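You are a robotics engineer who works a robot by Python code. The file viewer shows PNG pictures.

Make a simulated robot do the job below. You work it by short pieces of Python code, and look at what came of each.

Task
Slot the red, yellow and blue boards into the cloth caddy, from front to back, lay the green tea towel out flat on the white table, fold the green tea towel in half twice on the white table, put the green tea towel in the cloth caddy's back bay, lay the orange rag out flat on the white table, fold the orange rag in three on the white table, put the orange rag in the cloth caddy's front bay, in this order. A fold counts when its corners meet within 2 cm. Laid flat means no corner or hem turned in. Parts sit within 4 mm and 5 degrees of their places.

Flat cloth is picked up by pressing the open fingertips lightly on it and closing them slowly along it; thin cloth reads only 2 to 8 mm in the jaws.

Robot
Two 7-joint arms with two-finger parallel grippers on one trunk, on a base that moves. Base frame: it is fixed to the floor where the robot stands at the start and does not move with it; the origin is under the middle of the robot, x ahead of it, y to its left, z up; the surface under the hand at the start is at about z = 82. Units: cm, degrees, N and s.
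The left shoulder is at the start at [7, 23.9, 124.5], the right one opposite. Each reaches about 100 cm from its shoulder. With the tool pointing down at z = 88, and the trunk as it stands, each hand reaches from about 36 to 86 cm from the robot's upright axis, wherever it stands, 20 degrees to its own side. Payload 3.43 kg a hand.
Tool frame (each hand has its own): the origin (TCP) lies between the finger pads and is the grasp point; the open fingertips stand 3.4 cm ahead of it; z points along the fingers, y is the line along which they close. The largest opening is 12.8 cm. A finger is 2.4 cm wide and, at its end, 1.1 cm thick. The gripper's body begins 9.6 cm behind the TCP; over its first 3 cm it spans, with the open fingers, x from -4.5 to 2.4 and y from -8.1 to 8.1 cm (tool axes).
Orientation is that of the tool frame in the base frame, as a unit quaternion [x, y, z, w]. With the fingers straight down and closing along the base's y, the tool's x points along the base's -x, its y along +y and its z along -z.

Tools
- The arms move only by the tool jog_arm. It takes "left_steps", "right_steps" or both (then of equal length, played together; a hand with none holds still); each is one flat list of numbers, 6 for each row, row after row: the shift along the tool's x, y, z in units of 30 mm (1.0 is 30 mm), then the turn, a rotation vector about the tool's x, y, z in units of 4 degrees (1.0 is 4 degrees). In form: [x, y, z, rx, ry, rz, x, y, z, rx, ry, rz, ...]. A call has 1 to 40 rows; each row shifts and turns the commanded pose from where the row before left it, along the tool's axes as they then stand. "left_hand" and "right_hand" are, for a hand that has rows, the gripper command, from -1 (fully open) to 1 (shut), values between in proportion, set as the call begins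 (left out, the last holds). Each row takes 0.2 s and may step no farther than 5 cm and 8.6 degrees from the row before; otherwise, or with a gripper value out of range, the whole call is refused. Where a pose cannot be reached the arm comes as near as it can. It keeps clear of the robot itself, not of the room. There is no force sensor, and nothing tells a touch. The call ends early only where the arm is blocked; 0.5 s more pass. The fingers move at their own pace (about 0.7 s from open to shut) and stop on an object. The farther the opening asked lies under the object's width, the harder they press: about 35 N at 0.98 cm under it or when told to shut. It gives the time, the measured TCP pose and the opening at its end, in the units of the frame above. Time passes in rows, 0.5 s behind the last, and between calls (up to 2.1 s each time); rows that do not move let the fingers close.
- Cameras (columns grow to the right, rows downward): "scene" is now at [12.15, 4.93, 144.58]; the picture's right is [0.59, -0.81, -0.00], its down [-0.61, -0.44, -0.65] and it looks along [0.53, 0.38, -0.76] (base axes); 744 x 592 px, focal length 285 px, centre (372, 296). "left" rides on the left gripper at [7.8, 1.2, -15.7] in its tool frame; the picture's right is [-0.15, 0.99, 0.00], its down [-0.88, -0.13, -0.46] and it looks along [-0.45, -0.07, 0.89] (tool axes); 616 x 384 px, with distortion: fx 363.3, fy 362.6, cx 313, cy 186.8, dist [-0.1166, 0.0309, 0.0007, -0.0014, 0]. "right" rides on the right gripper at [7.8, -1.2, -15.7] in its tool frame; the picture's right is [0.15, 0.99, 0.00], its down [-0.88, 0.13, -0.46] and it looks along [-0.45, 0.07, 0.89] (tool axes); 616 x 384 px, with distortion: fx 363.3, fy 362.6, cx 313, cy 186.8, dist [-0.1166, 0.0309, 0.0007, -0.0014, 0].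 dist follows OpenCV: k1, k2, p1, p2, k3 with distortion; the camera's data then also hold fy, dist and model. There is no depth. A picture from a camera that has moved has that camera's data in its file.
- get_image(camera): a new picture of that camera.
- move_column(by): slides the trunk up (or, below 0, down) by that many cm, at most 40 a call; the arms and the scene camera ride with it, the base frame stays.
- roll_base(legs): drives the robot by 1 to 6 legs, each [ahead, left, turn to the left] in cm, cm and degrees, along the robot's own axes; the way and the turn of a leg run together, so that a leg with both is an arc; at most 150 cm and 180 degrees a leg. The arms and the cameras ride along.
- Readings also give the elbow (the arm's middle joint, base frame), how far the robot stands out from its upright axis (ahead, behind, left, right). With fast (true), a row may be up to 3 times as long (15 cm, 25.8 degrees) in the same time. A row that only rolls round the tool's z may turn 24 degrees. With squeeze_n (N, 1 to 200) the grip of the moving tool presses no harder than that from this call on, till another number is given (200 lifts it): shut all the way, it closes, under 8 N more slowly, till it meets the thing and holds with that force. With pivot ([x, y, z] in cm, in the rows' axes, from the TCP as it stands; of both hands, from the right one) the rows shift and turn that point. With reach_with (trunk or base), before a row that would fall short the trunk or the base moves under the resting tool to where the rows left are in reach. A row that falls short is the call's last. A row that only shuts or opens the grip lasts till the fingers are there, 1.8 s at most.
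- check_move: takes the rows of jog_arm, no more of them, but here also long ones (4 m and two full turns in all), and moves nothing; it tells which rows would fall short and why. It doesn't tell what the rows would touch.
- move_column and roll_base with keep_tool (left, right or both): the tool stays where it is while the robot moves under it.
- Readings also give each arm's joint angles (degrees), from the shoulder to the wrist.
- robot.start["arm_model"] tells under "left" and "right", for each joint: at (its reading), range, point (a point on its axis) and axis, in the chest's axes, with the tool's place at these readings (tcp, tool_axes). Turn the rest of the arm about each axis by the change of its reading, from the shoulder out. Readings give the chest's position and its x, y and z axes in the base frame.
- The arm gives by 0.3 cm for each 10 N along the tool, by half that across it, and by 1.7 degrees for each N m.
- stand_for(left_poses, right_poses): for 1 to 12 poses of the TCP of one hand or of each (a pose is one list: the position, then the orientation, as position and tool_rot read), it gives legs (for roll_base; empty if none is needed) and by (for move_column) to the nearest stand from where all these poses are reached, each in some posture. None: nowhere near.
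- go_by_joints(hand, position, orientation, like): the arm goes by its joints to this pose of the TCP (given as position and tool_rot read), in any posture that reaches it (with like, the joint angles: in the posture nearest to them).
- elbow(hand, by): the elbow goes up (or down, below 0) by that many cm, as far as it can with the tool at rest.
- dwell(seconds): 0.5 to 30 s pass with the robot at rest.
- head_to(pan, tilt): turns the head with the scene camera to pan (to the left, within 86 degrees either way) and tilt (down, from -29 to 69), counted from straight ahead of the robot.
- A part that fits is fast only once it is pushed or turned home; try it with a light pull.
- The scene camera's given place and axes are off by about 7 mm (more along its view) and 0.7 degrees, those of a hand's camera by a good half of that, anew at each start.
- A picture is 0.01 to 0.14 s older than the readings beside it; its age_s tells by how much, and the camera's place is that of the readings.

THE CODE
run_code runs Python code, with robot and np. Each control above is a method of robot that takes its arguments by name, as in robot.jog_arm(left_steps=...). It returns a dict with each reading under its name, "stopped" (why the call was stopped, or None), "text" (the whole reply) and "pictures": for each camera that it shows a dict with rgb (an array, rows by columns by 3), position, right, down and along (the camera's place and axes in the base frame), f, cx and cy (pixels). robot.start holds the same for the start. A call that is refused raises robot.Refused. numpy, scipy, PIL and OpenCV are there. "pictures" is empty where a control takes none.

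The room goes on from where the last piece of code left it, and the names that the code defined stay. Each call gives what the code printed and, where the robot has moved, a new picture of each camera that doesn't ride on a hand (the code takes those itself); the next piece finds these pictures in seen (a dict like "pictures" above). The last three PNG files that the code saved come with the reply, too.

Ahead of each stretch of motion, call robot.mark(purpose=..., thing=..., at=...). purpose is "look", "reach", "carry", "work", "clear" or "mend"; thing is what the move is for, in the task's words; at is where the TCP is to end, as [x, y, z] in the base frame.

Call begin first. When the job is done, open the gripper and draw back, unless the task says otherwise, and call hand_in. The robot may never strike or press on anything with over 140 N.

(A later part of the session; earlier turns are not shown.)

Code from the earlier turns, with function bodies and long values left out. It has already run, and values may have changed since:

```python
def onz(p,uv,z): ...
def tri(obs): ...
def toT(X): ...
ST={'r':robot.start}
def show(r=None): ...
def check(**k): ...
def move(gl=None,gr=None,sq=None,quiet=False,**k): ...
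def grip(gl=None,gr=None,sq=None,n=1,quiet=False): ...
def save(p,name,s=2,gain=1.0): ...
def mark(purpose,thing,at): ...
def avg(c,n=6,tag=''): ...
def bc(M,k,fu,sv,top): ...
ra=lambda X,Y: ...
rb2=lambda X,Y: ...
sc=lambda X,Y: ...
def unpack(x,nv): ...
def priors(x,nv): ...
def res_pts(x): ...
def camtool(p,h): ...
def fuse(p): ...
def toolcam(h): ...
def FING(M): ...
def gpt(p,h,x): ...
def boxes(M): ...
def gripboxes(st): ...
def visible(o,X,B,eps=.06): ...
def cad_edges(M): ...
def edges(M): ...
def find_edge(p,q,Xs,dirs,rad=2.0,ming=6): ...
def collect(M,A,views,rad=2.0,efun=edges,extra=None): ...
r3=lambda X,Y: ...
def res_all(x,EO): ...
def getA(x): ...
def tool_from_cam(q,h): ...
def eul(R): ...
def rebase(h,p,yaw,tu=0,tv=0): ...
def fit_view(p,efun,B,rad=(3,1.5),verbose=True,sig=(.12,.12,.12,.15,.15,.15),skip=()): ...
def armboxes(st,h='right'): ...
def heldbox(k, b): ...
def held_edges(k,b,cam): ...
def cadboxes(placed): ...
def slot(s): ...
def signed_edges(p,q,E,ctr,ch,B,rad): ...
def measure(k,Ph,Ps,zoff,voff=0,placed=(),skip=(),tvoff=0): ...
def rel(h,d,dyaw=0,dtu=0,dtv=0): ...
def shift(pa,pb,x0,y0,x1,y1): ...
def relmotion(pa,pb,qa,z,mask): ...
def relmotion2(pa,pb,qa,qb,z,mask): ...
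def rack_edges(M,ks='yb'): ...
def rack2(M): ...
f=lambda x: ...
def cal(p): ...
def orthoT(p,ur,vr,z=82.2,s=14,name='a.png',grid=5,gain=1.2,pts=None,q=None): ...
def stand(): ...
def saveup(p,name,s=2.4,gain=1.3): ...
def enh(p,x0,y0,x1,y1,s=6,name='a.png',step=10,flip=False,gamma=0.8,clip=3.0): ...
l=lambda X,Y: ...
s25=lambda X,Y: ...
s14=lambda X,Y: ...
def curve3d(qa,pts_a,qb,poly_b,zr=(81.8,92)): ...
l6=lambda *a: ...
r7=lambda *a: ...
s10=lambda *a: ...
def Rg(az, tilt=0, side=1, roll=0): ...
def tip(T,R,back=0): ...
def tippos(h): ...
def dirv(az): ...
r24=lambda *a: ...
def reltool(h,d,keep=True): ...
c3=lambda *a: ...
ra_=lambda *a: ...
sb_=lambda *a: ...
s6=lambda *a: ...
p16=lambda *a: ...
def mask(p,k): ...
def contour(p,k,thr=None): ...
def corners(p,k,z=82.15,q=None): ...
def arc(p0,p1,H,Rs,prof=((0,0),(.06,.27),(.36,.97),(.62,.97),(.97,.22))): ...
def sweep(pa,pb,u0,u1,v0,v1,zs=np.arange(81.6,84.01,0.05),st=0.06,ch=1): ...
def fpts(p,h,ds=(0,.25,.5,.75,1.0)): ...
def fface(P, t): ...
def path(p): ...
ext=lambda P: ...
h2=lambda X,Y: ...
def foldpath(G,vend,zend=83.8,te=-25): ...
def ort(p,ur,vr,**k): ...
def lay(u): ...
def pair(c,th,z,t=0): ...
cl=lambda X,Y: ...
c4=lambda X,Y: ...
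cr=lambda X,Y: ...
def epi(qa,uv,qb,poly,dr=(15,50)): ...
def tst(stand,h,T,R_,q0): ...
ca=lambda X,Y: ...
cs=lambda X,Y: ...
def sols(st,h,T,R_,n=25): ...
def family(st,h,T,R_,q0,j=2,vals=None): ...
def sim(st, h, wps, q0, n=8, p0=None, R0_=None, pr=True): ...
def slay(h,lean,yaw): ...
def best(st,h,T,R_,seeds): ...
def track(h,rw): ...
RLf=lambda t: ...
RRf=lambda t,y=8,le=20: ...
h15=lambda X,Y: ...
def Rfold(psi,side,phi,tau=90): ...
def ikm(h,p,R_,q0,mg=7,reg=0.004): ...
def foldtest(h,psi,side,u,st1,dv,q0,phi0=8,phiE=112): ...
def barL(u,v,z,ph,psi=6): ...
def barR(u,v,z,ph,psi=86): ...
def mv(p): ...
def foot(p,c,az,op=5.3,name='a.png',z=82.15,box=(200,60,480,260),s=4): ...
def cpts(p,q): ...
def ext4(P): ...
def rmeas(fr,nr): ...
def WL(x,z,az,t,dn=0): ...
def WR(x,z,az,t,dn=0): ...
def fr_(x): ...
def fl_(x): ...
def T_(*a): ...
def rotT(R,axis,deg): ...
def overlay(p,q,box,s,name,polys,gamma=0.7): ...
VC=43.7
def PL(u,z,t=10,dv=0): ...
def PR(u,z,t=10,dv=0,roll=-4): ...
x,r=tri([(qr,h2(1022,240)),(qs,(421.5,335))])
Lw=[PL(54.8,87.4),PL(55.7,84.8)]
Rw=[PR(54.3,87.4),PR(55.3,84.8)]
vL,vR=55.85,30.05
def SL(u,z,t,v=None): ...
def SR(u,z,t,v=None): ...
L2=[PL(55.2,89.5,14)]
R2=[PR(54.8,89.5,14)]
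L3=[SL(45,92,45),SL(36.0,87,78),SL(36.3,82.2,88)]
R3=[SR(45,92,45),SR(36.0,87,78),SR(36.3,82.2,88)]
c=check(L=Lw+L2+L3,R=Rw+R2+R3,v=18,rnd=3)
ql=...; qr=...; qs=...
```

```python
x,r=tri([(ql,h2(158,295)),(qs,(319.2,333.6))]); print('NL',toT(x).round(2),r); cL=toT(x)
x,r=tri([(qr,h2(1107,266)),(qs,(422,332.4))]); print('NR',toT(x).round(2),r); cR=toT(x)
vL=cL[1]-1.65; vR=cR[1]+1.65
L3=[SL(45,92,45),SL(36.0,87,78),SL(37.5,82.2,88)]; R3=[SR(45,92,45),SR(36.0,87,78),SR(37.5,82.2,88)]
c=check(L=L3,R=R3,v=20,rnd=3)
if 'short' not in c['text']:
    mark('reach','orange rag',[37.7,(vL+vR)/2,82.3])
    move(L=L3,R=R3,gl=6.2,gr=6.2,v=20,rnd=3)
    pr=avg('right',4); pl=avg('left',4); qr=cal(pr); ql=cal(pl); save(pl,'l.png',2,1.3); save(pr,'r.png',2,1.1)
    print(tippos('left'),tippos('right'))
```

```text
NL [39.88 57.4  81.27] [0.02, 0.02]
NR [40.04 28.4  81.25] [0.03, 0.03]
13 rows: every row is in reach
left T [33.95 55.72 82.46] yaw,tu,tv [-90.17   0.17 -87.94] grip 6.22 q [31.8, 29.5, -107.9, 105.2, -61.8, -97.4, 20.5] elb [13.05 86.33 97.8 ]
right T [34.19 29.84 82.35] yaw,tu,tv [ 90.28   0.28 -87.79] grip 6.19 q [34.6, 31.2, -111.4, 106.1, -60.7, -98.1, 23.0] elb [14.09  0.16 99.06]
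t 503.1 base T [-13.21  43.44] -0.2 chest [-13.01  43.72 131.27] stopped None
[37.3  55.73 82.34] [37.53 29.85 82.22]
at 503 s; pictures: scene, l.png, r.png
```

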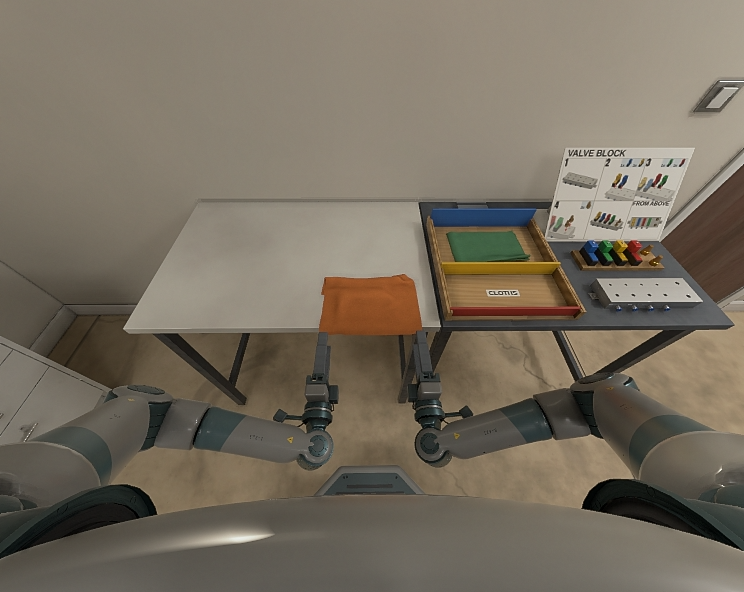

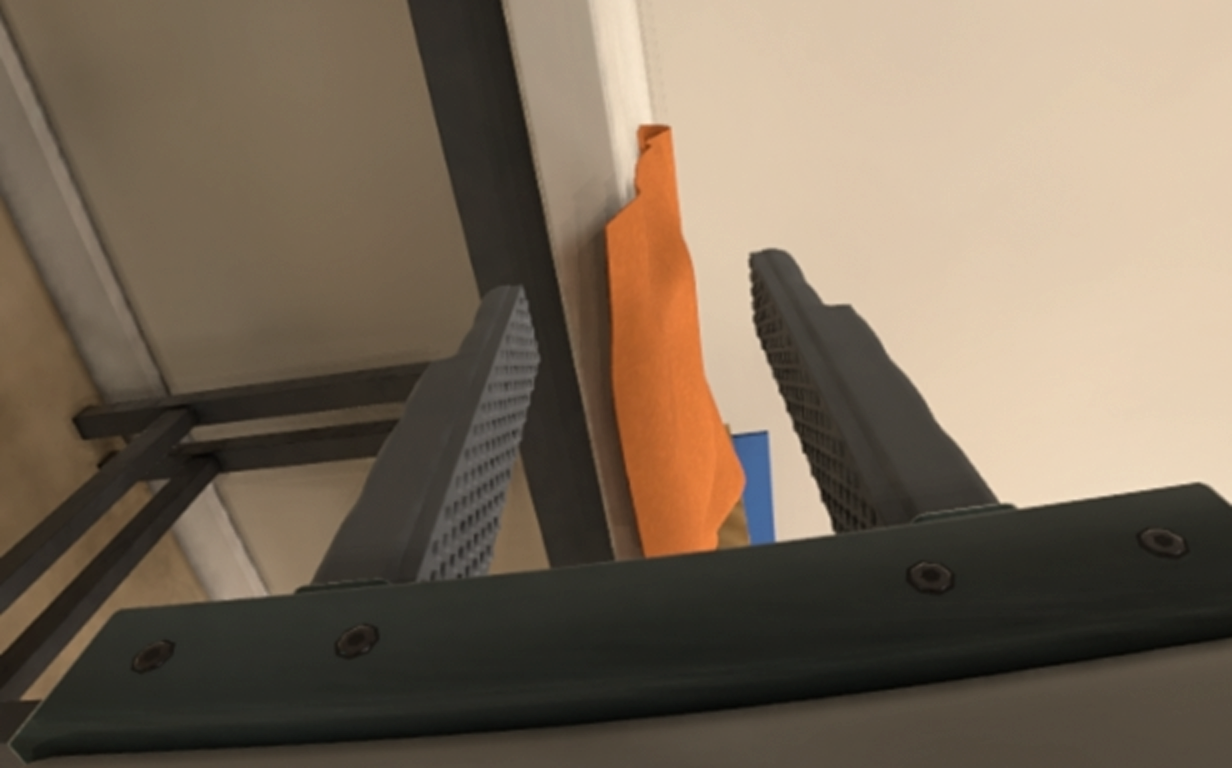

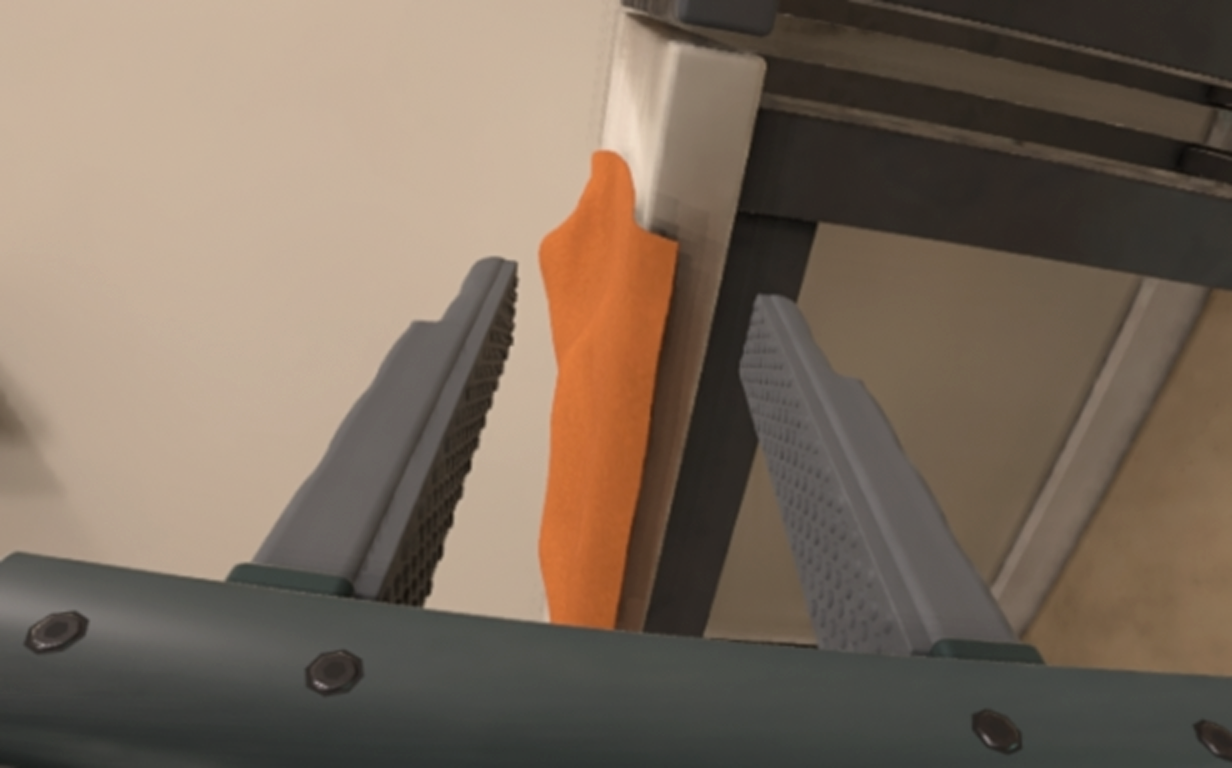

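```python
mark('reach','orange rag',[37.8,(vL+vR)/2,82.3])
move(L=[SL(41.2,82.12,88)],R=[SR(41.15,82.12,88)],gl=5.0,gr=5.0,v=7,quiet=True)
print(tippos('left'),tippos('right'))
grip(gl=1.4,gr=1.4,quiet=True)
pr=avg('right',4); pl=avg('left',4); qr=cal(pr); ql=cal(pl); enh(pl,230,60,410,230,s=6,name='l.png',gamma=0.8); enh(pr,230,60,410,230,s=6,name='r.png',gamma=0.8)
p=avg('scene',4); qs=cal(p); enh(p,300,265,440,365,s=8,name='s.png',gamma=0.8)
```

```text
[41.16 55.58 82.03] [41.26 30.09 82.16]
at 505 s; pictures: scene, l.png, r.png, s.png
```

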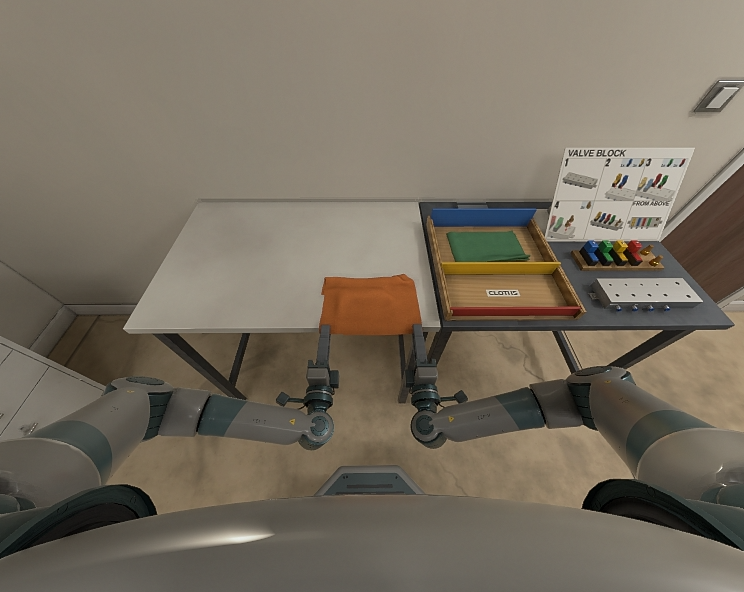

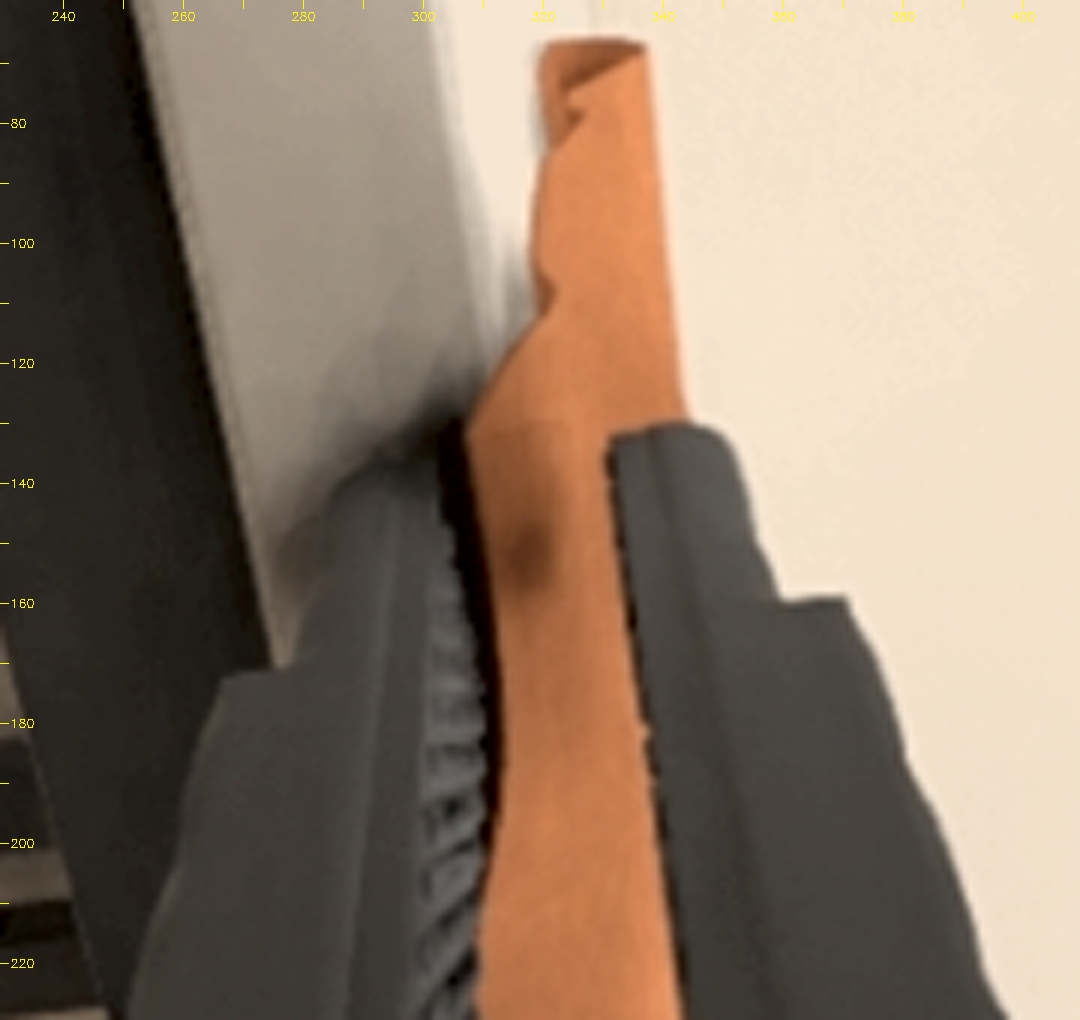

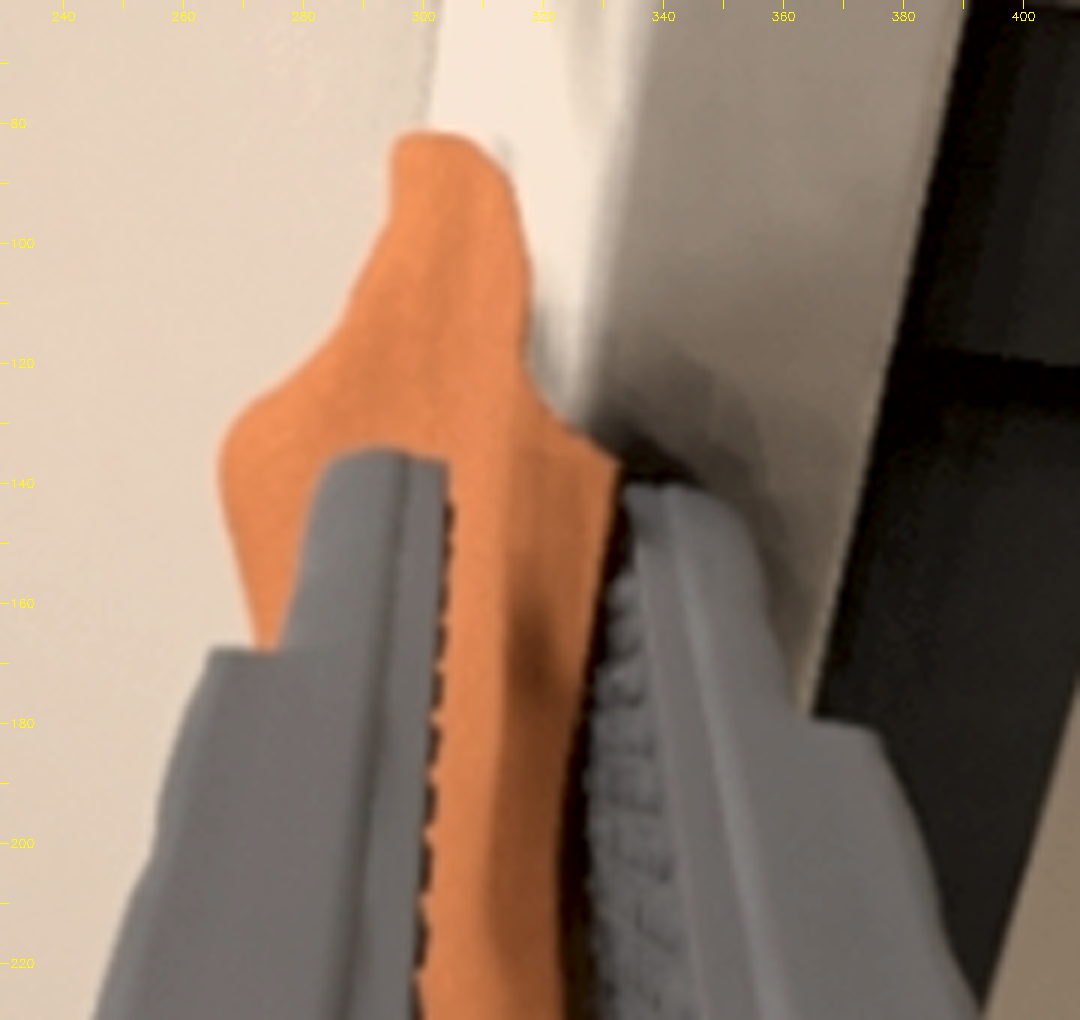

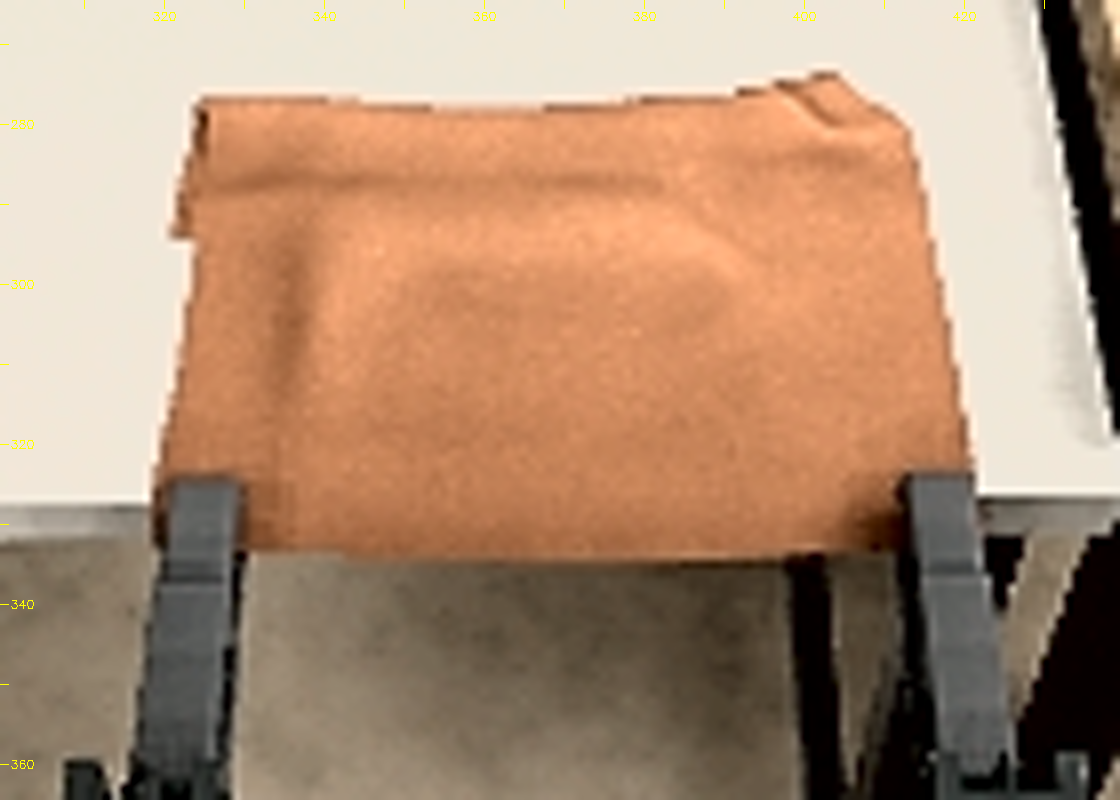

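```python
grip(gl=0,gr=0,sq=200)
print(tippos('left'),tippos('right'))
vL=tippos('left')[1]-0.03; vR=tippos('right')[1]+0.03
Lw=[SL(41.0,85.5,82),SL(46,98,58),SL(55.0,111.3,40)]; Rw=[SR(41.0,85.5,82),SR(46,98,58),SR(55.0,111.3,40)]
c=check(L=Lw,R=Rw,v=16,rnd=4)
g_=[ST['r'][k] for k in ST['r'] if 'open' in k.lower()]; print(g_)
```

```text
left T [37.78 55.59 82.19] yaw,tu,tv [-90.19  -0.17 -87.83] grip 0.18 q [33.9, 29.5, -105.6, 102.4, -59.2, -92.8, 22.1] elb [14.76 85.69 98.56]
right T [37.89 30.08 82.28] yaw,tu,tv [ 89.78  -0.12 -88.12] grip 0.16 q [36.1, 30.4, -108.8, 102.8, -58.2, -94.5, 24.5] elb [15.21  0.38 99.46]
t 505.6 base T [-13.21  43.44] -0.2 chest [-12.98  43.72 131.27] stopped None
[41.12 55.58 82.06] [41.24 30.07 82.17]
14 rows: every row is in reach
[]
at 506 s; pictures: scene
```

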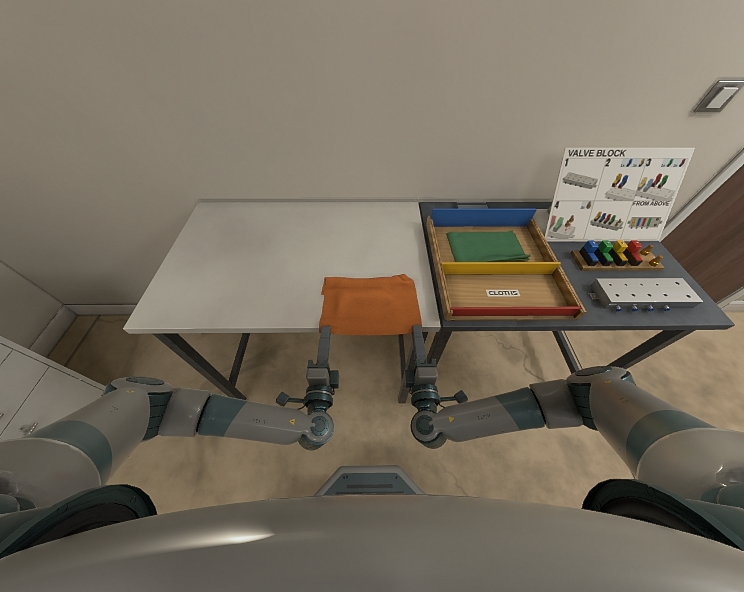

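```python
Lw=[SL(41.0,85.5,82),SL(46.5,98,58),SL(57.0,111.0,40)]; Rw=[SR(41.0,85.5,82),SR(46.5,98,58),SR(57.0,111.0,40)]
mark('mend','orange rag',(Lw[-1][0]+Rw[-1][0])/2)
move(L=Lw,R=Rw,v=15,rnd=4)
print(tippos('left'),tippos('right'))
pr=avg('right',3); pl=avg('left',3); qr=cal(pr); ql=cal(pl); save(pl,'l.png',2,1.3); save(pr,'r.png',2,1.1)
p=avg('scene',3); qs=cal(p); enh(p,280,190,460,340,s=7,name='s.png',gamma=0.8)
```

```text
left T [ 54.78  55.71 113.32] yaw,tu,tv [-89.81   0.13 -40.34] grip 0.18 q [74.0, 31.1, -68.5, 115.8, 42.5, -97.8, -17.8] elb [ 30.94  87.04 121.85]
right T [ 54.76  30.18 113.65] yaw,tu,tv [ 90.1    0.13 -40.01] grip 0.16 q [77.7, 33.7, -72.7, 116.1, 45.6, -94.1, -16.4] elb [ 30.39  -1.48 123.94]
t 509.2 base T [-13.21  43.44] -0.2 chest [-12.81  43.66 131.15] stopped None
[ 56.95  55.71 110.77] [ 56.91  30.18 111.08]
at 512 s; pictures: scene, l.png, r.png, s.png
```

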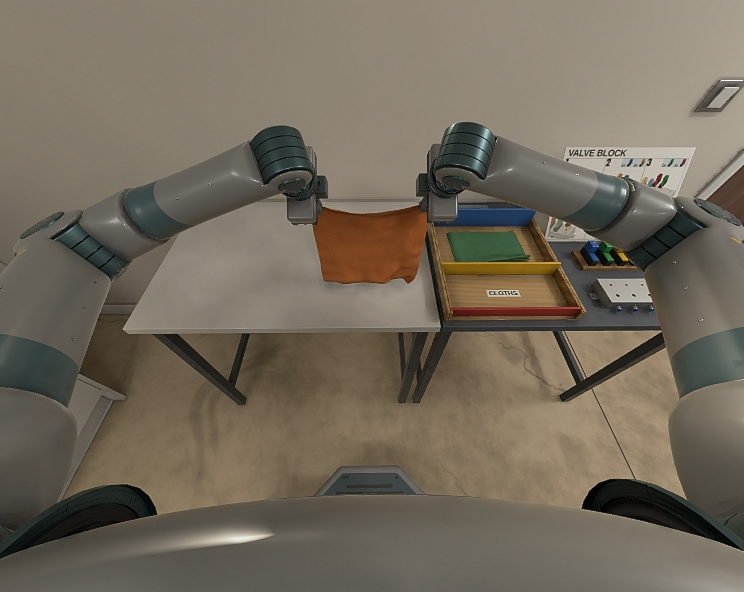

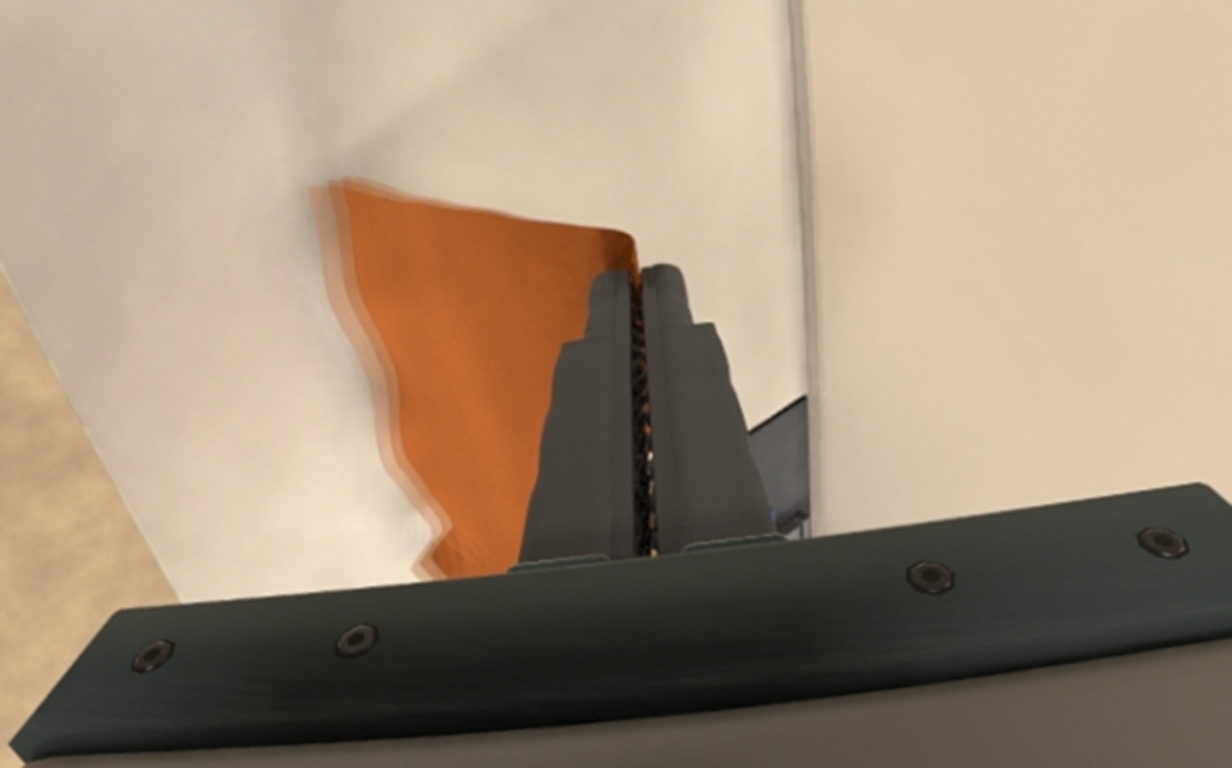

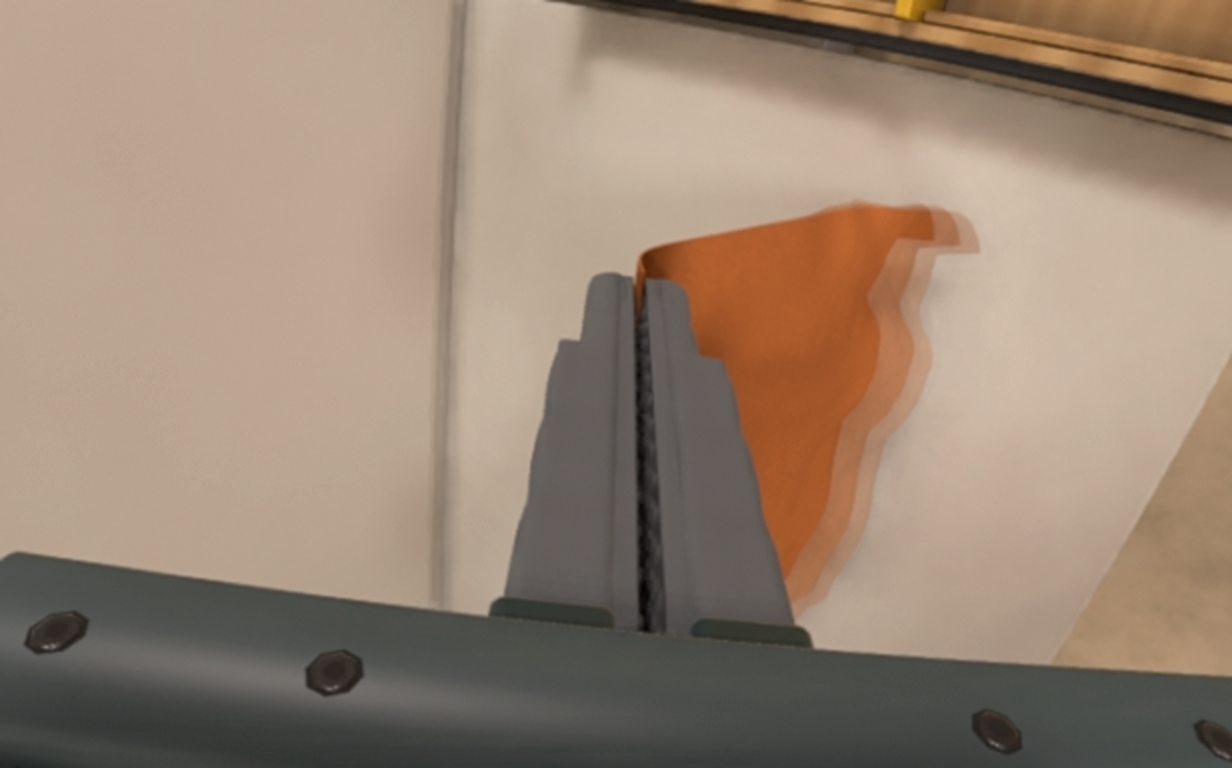

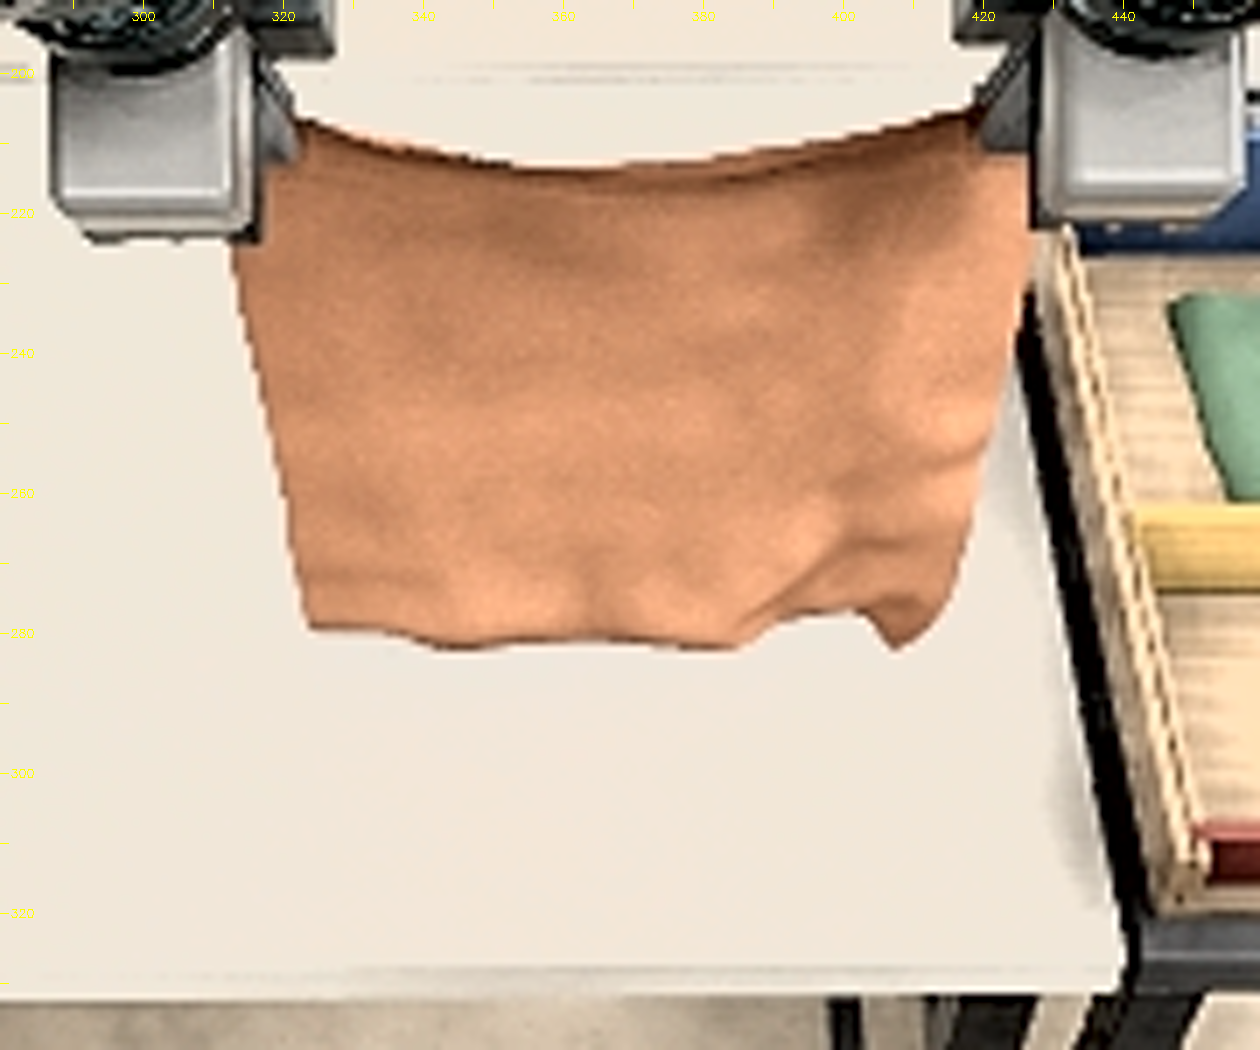

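```python
pr=avg('right',6); pl=avg('left',6); qr=cal(pr); ql=cal(pl); enh(pr,360,80,520,330,s=5,name='r.png',gamma=0.8); enh(pl,140,70,330,300,s=5,name='l.png',gamma=0.7)
p=avg('scene',10); qs=cal(p); enh(p,360,235,440,295,s=14,name='s.png',gamma=0.9); show()
```

```text
left T [ 54.78  55.71 113.32] yaw,tu,tv [-89.81   0.13 -40.34] grip 0.18 q [74.0, 31.1, -68.5, 115.8, 42.5, -97.8, -17.8] elb [ 30.94  87.04 121.85]
right T [ 54.76  30.18 113.65] yaw,tu,tv [ 90.1    0.13 -40.01] grip 0.16 q [77.7, 33.7, -72.7, 116.1, 45.6, -94.1, -16.4] elb [ 30.39  -1.48 123.94]
t 509.2 base T [-13.21  43.44] -0.2 chest [-12.81  43.66 131.15] stopped None
at 512 s; pictures: r.png, l.png, s.png
```

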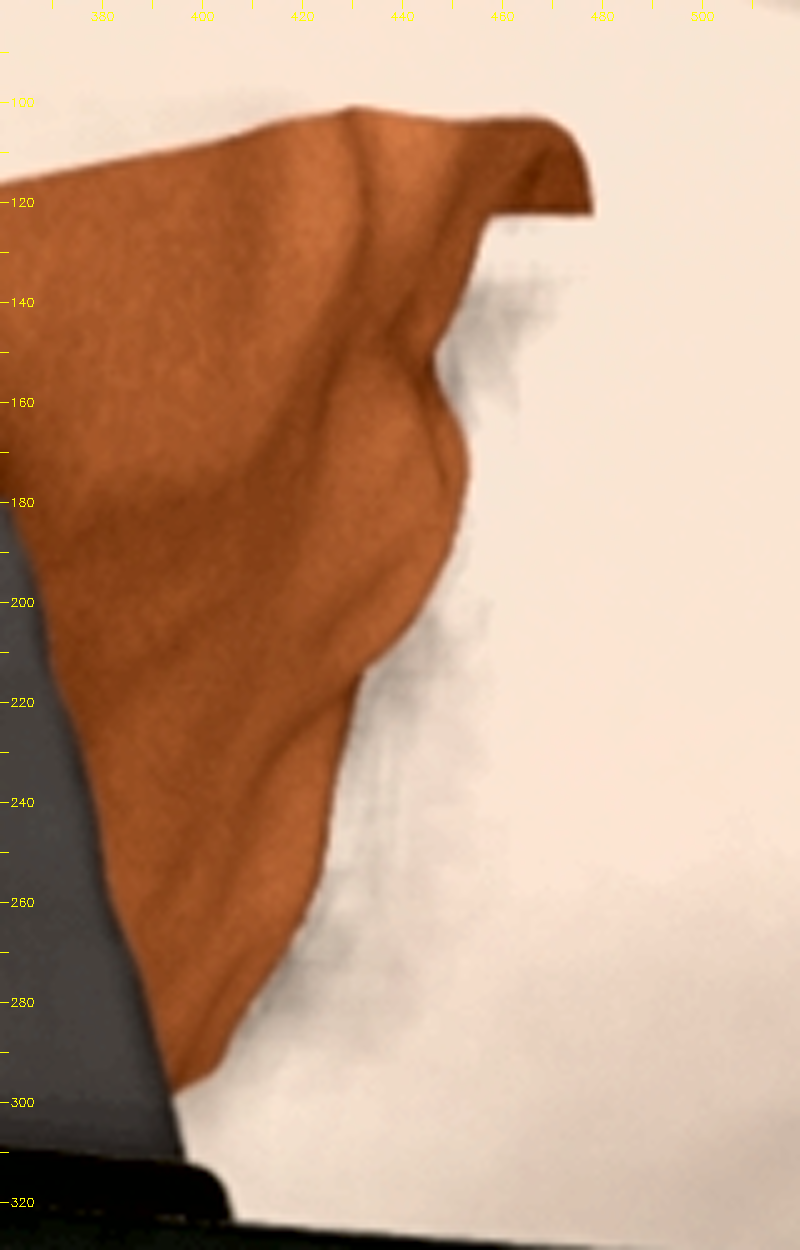

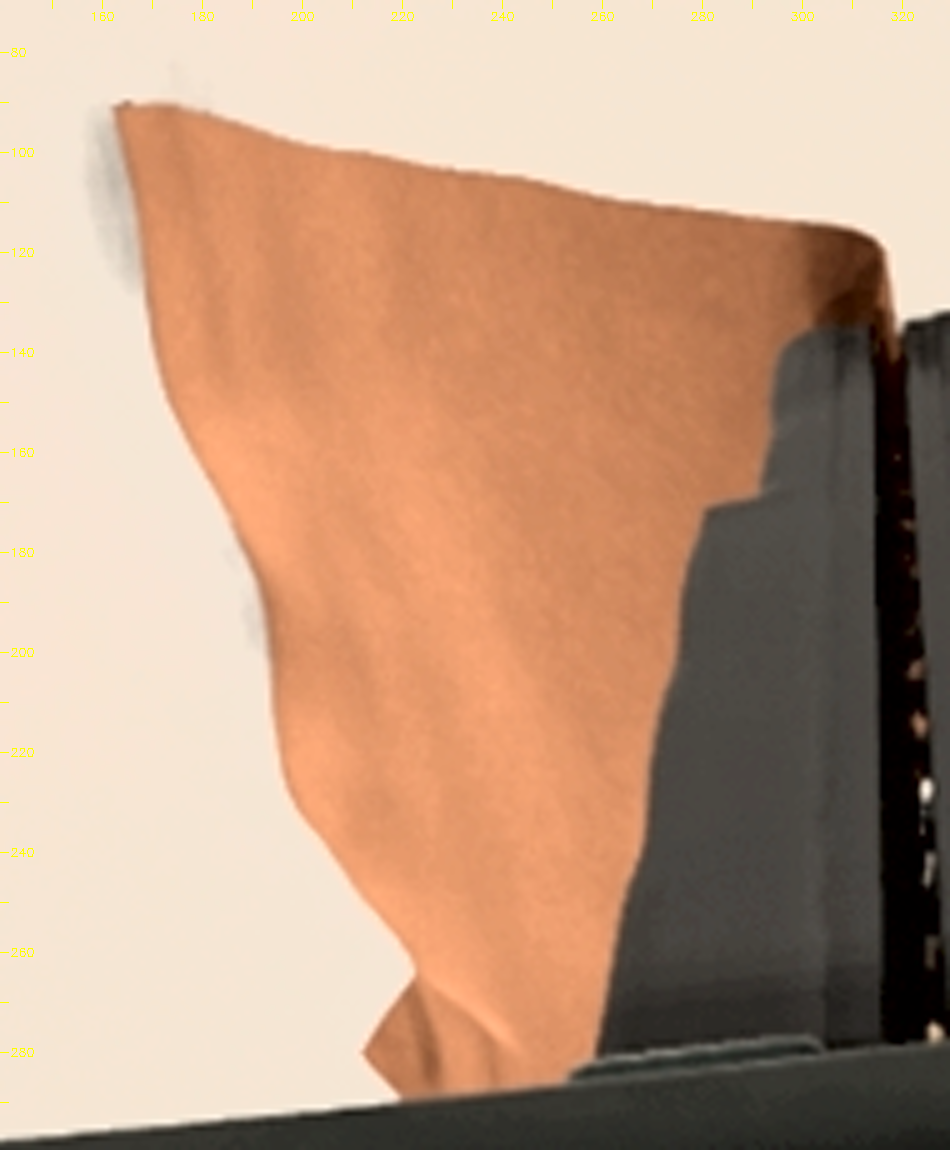

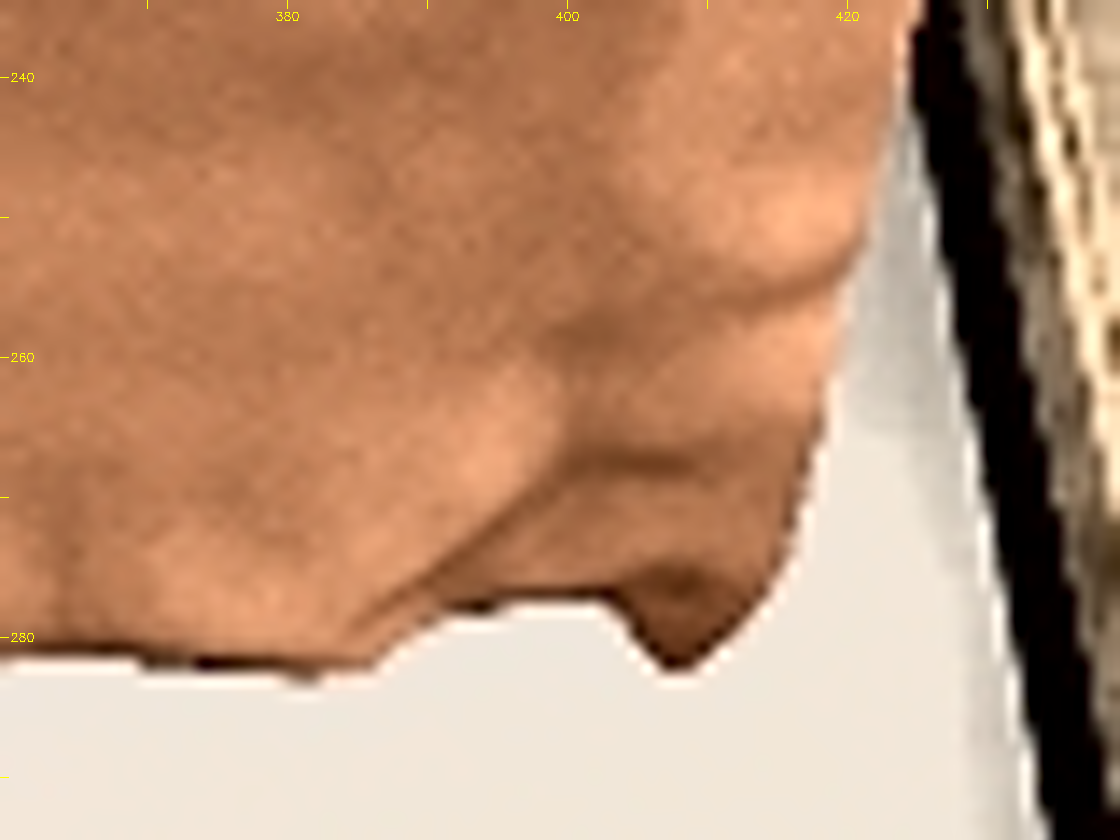

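```python
x,r=tri([(qr,(478,122.5)),(qs,(407.6,282.3))]); print('BR',toT(x).round(2),r)
x,r=tri([(qr,(478,122.5)),(ql,(212,280))]); print('BR',toT(x).round(2),r)
x,r=tri([(ql,(162.5,90.7)),(qs,(323.5,279.5))]); print('BL',toT(x).round(2),r)
x,r=tri([(qr,(457,123)),(qs,(403,277))]); print('notch',toT(x).round(2),r)
x,r=tri([(qr,(453,175)),(qs,(385,282.3))]); print('hem',toT(x).round(2),r)
x,r=tri([(qr,(470,104)),(qs,(415,276))]); print('edge',toT(x).round(2),r)
x,r=tri([(qr,(430,101.5)),(qs,(420.5,253))]); print('edge2',toT(x).round(2),r)
print(tippos('left'),tippos('right'))
```

```text
BR [55.57 31.45 84.75] [0.0, 0.0]
BR [55.73 31.54 84.39] [0.08, 0.08]
BL [57.61 57.43 83.87] [0.0, 0.0]
notch [57.98 32.5  84.3 ] [0.17, 0.17]
hem [56.42 38.38 83.9 ] [0.11, 0.11]
edge [56.46 29.41 86.71] [0.08, 0.08]
edge2 [57.63 28.77 95.13] [0.03, 0.03]
[ 56.95  55.71 110.77] [ 56.91  30.18 111.08]
at 512 s; pictures: none, as the robot has not moved
```

```python
HS=(vL-vR)/2; print(HS)
def BW(u,vc,z,t=40,du=0,dz=0):
    return tip([u+du,vc+HS,z+dz],Rg(0,t)),tip([u-du,vc-HS,z-dz],Rg(0,t,-1))
v0=(vL+vR)/2
W_=[BW(55.2,v0+0.3,108.8),BW(51.5,v0+2.0,106.8),BW(47,v0+3.2,104.2),BW(43,v0+3.2,101.6),BW(39.8,v0+3.2,100.2)]
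Lw=[w[0] for w in W_]; Rw=[w[1] for w in W_]
c=check(L=Lw,R=Rw,v=10,rnd=2)
if 'short' not in c['text']:
    mark('work','orange rag',(Lw[-1][0]+Rw[-1][0])/2)
    move(L=Lw,R=Rw,v=9,rnd=2)
    print(tippos('left'),tippos('right'))
    pr=avg('right',4); pl=avg('left',4); qr=cal(pr); ql=cal(pl); save(pl,'l.png',2,1.3); save(pr,'r.png',2,1.1)
    p=avg('scene',6); qs=cal(p); enh(p,270,230,450,340,s=7,name='s.png',gamma=0.8)
```

```text
12.725351893355892
12 rows: every row is in reach
left T [ 37.69  58.72 103.15] yaw,tu,tv [-90.12  -0.26 -39.64] grip 0.18 q [59.6, 38.5, -76.6, 143.4, 29.2, -107.1, -2.5] elb [ 24.62  91.49 113.96]
right T [ 37.63  33.32 102.77] yaw,tu,tv [ 90.1    0.13 -40.01] grip 0.16 q [64.2, 30.5, -83.7, 140.3, 28.9, -109.7, 4.4] elb [ 28.33   0.74 114.73]
t 516.0 base T [-13.21  43.44] -0.2 chest [-12.85  43.7  131.34] stopped None
[ 39.83  58.7  100.57] [ 39.79  33.32 100.2 ]
at 516 s; pictures: scene, l.png, r.png, s.png
```

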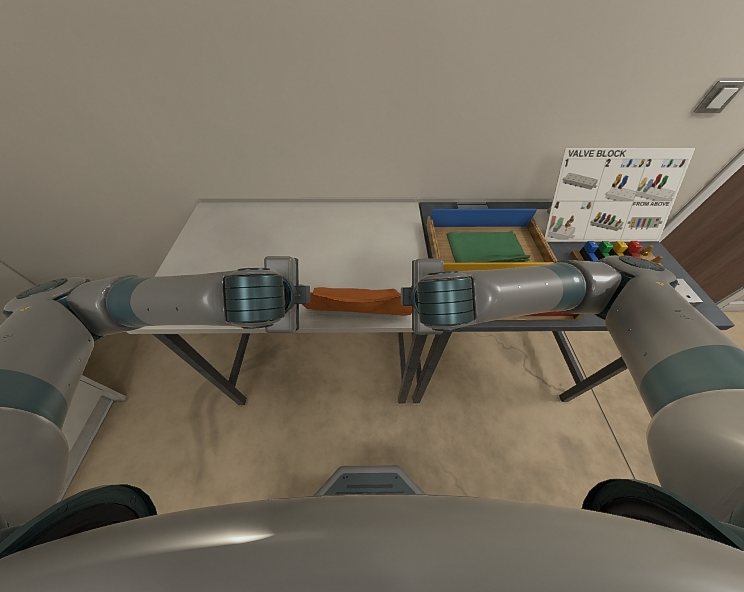

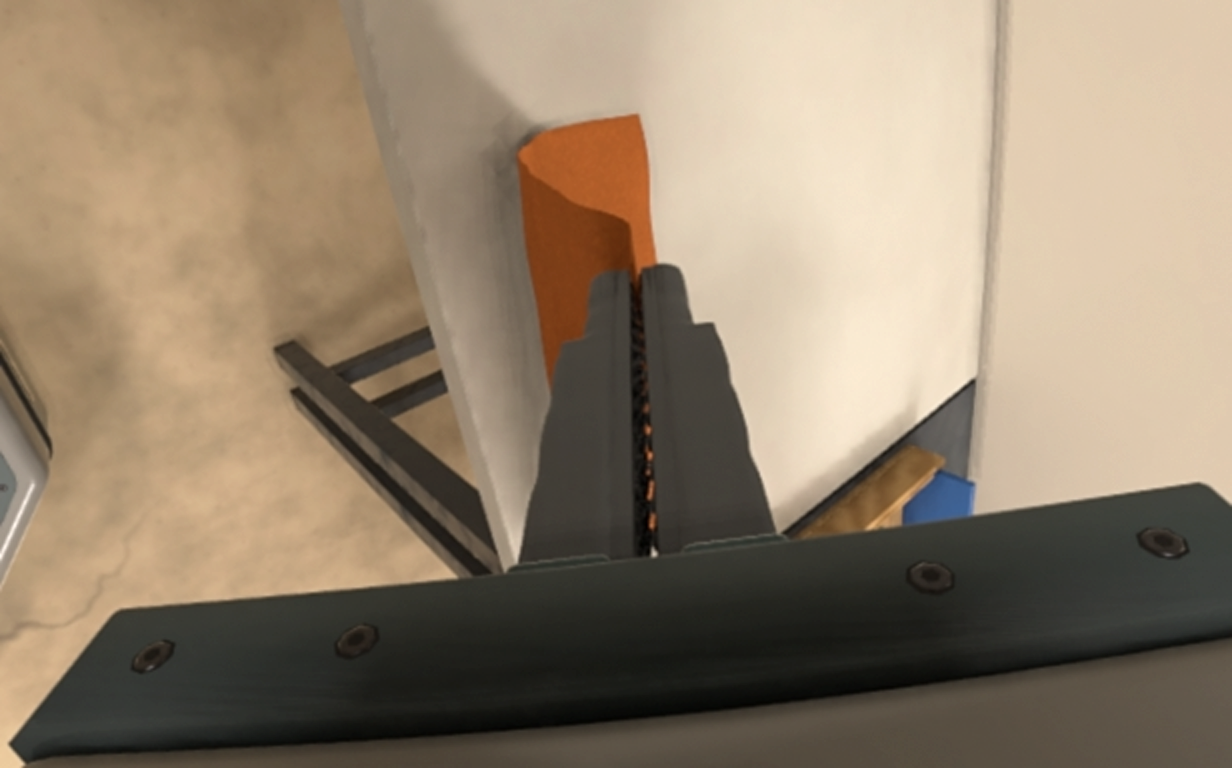

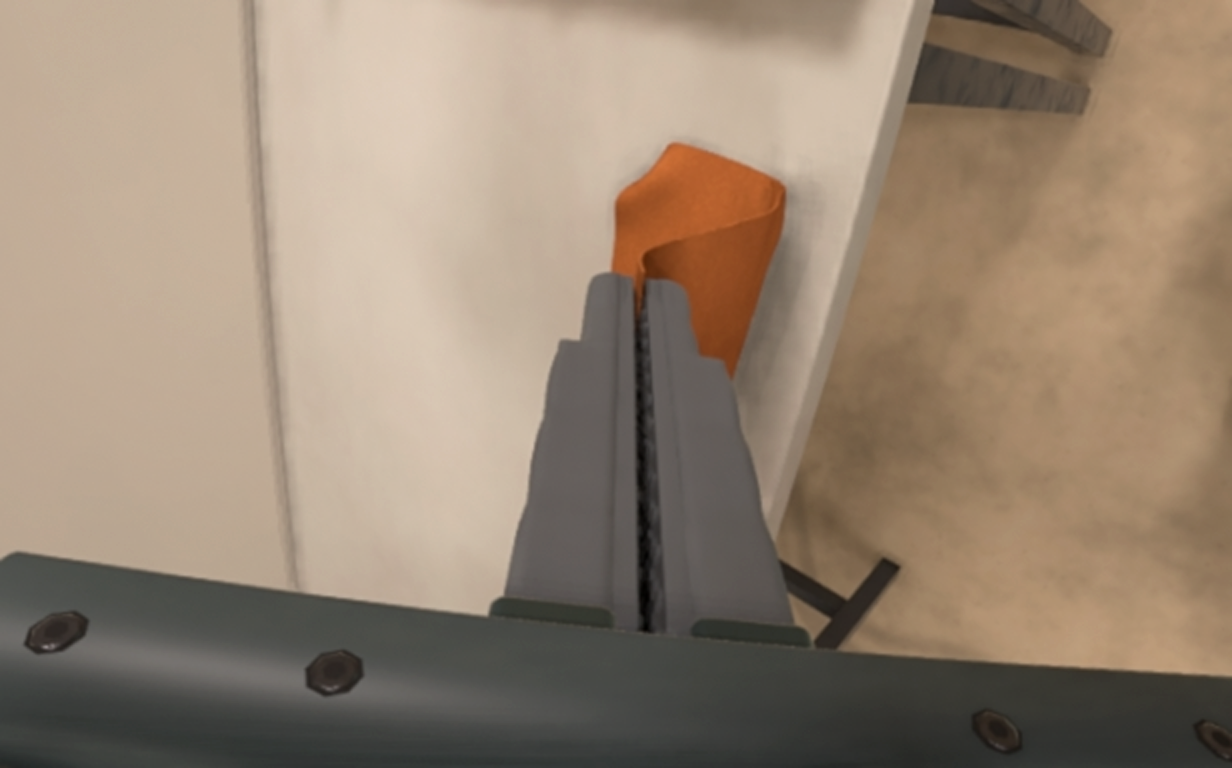

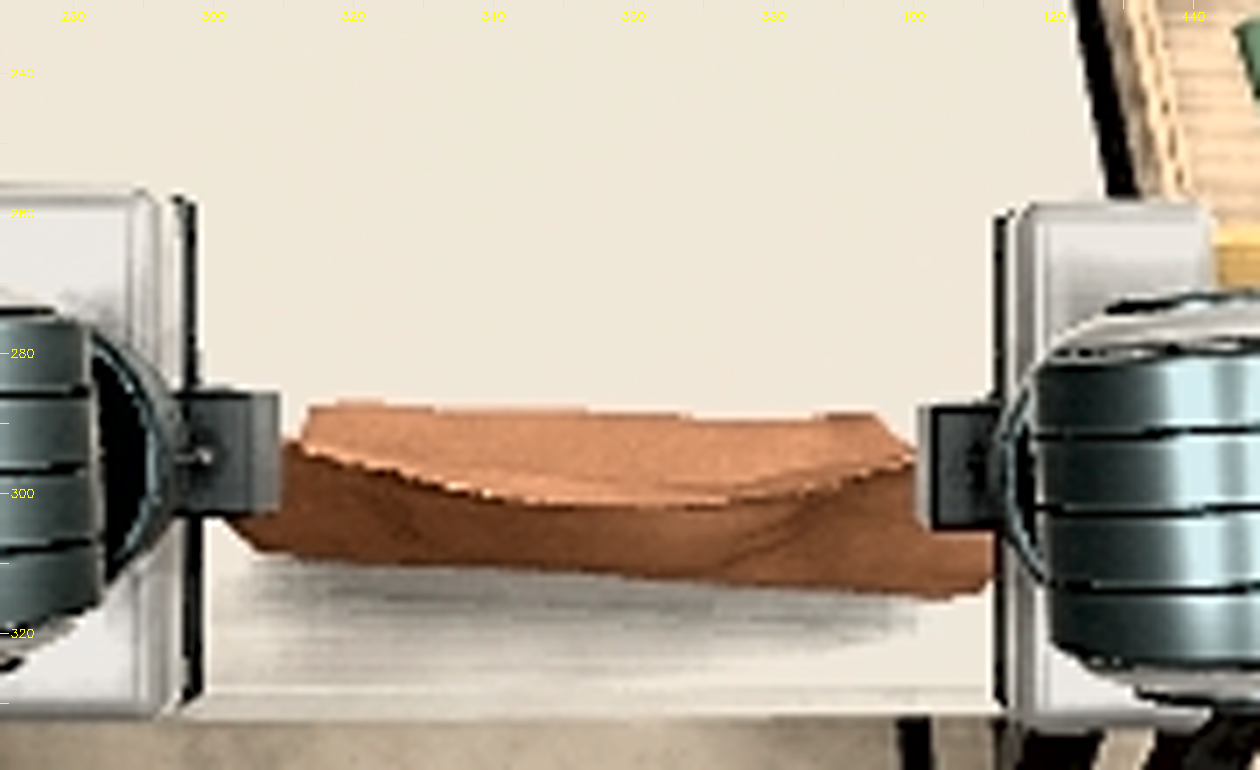

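```python
v1=v0+3.2
W_=[BW(41.5,v1,106,28),BW(44.0,v1,111.2,12)]
Lw=[w[0] for w in W_]; Rw=[w[1] for w in W_]
c=check(L=Lw,R=Rw,v=12,rnd=2)
if 'short' not in c['text']:
    mark('mend','orange rag',(Lw[-1][0]+Rw[-1][0])/2)
    move(L=Lw,R=Rw,v=11,rnd=2)
    print(tippos('left'),tippos('right'))
    p=avg('scene',8); pr=avg('right',4); pl=avg('left',4); qr=cal(pr); ql=cal(pl); save(pl,'l.png',2,1.3); save(pr,'r.png',2,1.1)
    p=avg('scene',6); qs=cal(p); enh(p,280,220,450,340,s=7,name='s.png',gamma=0.8)
```

```text
7 rows: every row is in reach
left T [ 43.28  58.61 114.36] yaw,tu,tv [-90.01   0.19 -12.16] grip 0.18 q [87.1, 36.6, -75.0, 118.4, 81.8, -100.9, -10.5] elb [ 30.16  90.4  129.77]
right T [ 43.49  33.38 114.44] yaw,tu,tv [ 89.7   -0.15 -11.97] grip 0.16 q [89.2, 30.3, -78.0, 115.6, 82.1, -99.8, -6.4] elb [ 32.08   0.78 130.93]
t 518.8 base T [-13.22  43.44] -0.2 chest [-12.9  43.7 131.1] stopped None
[ 43.99  58.62 111.09] [ 44.18  33.37 111.16]
at 520 s; pictures: scene, l.png, r.png, s.png
```

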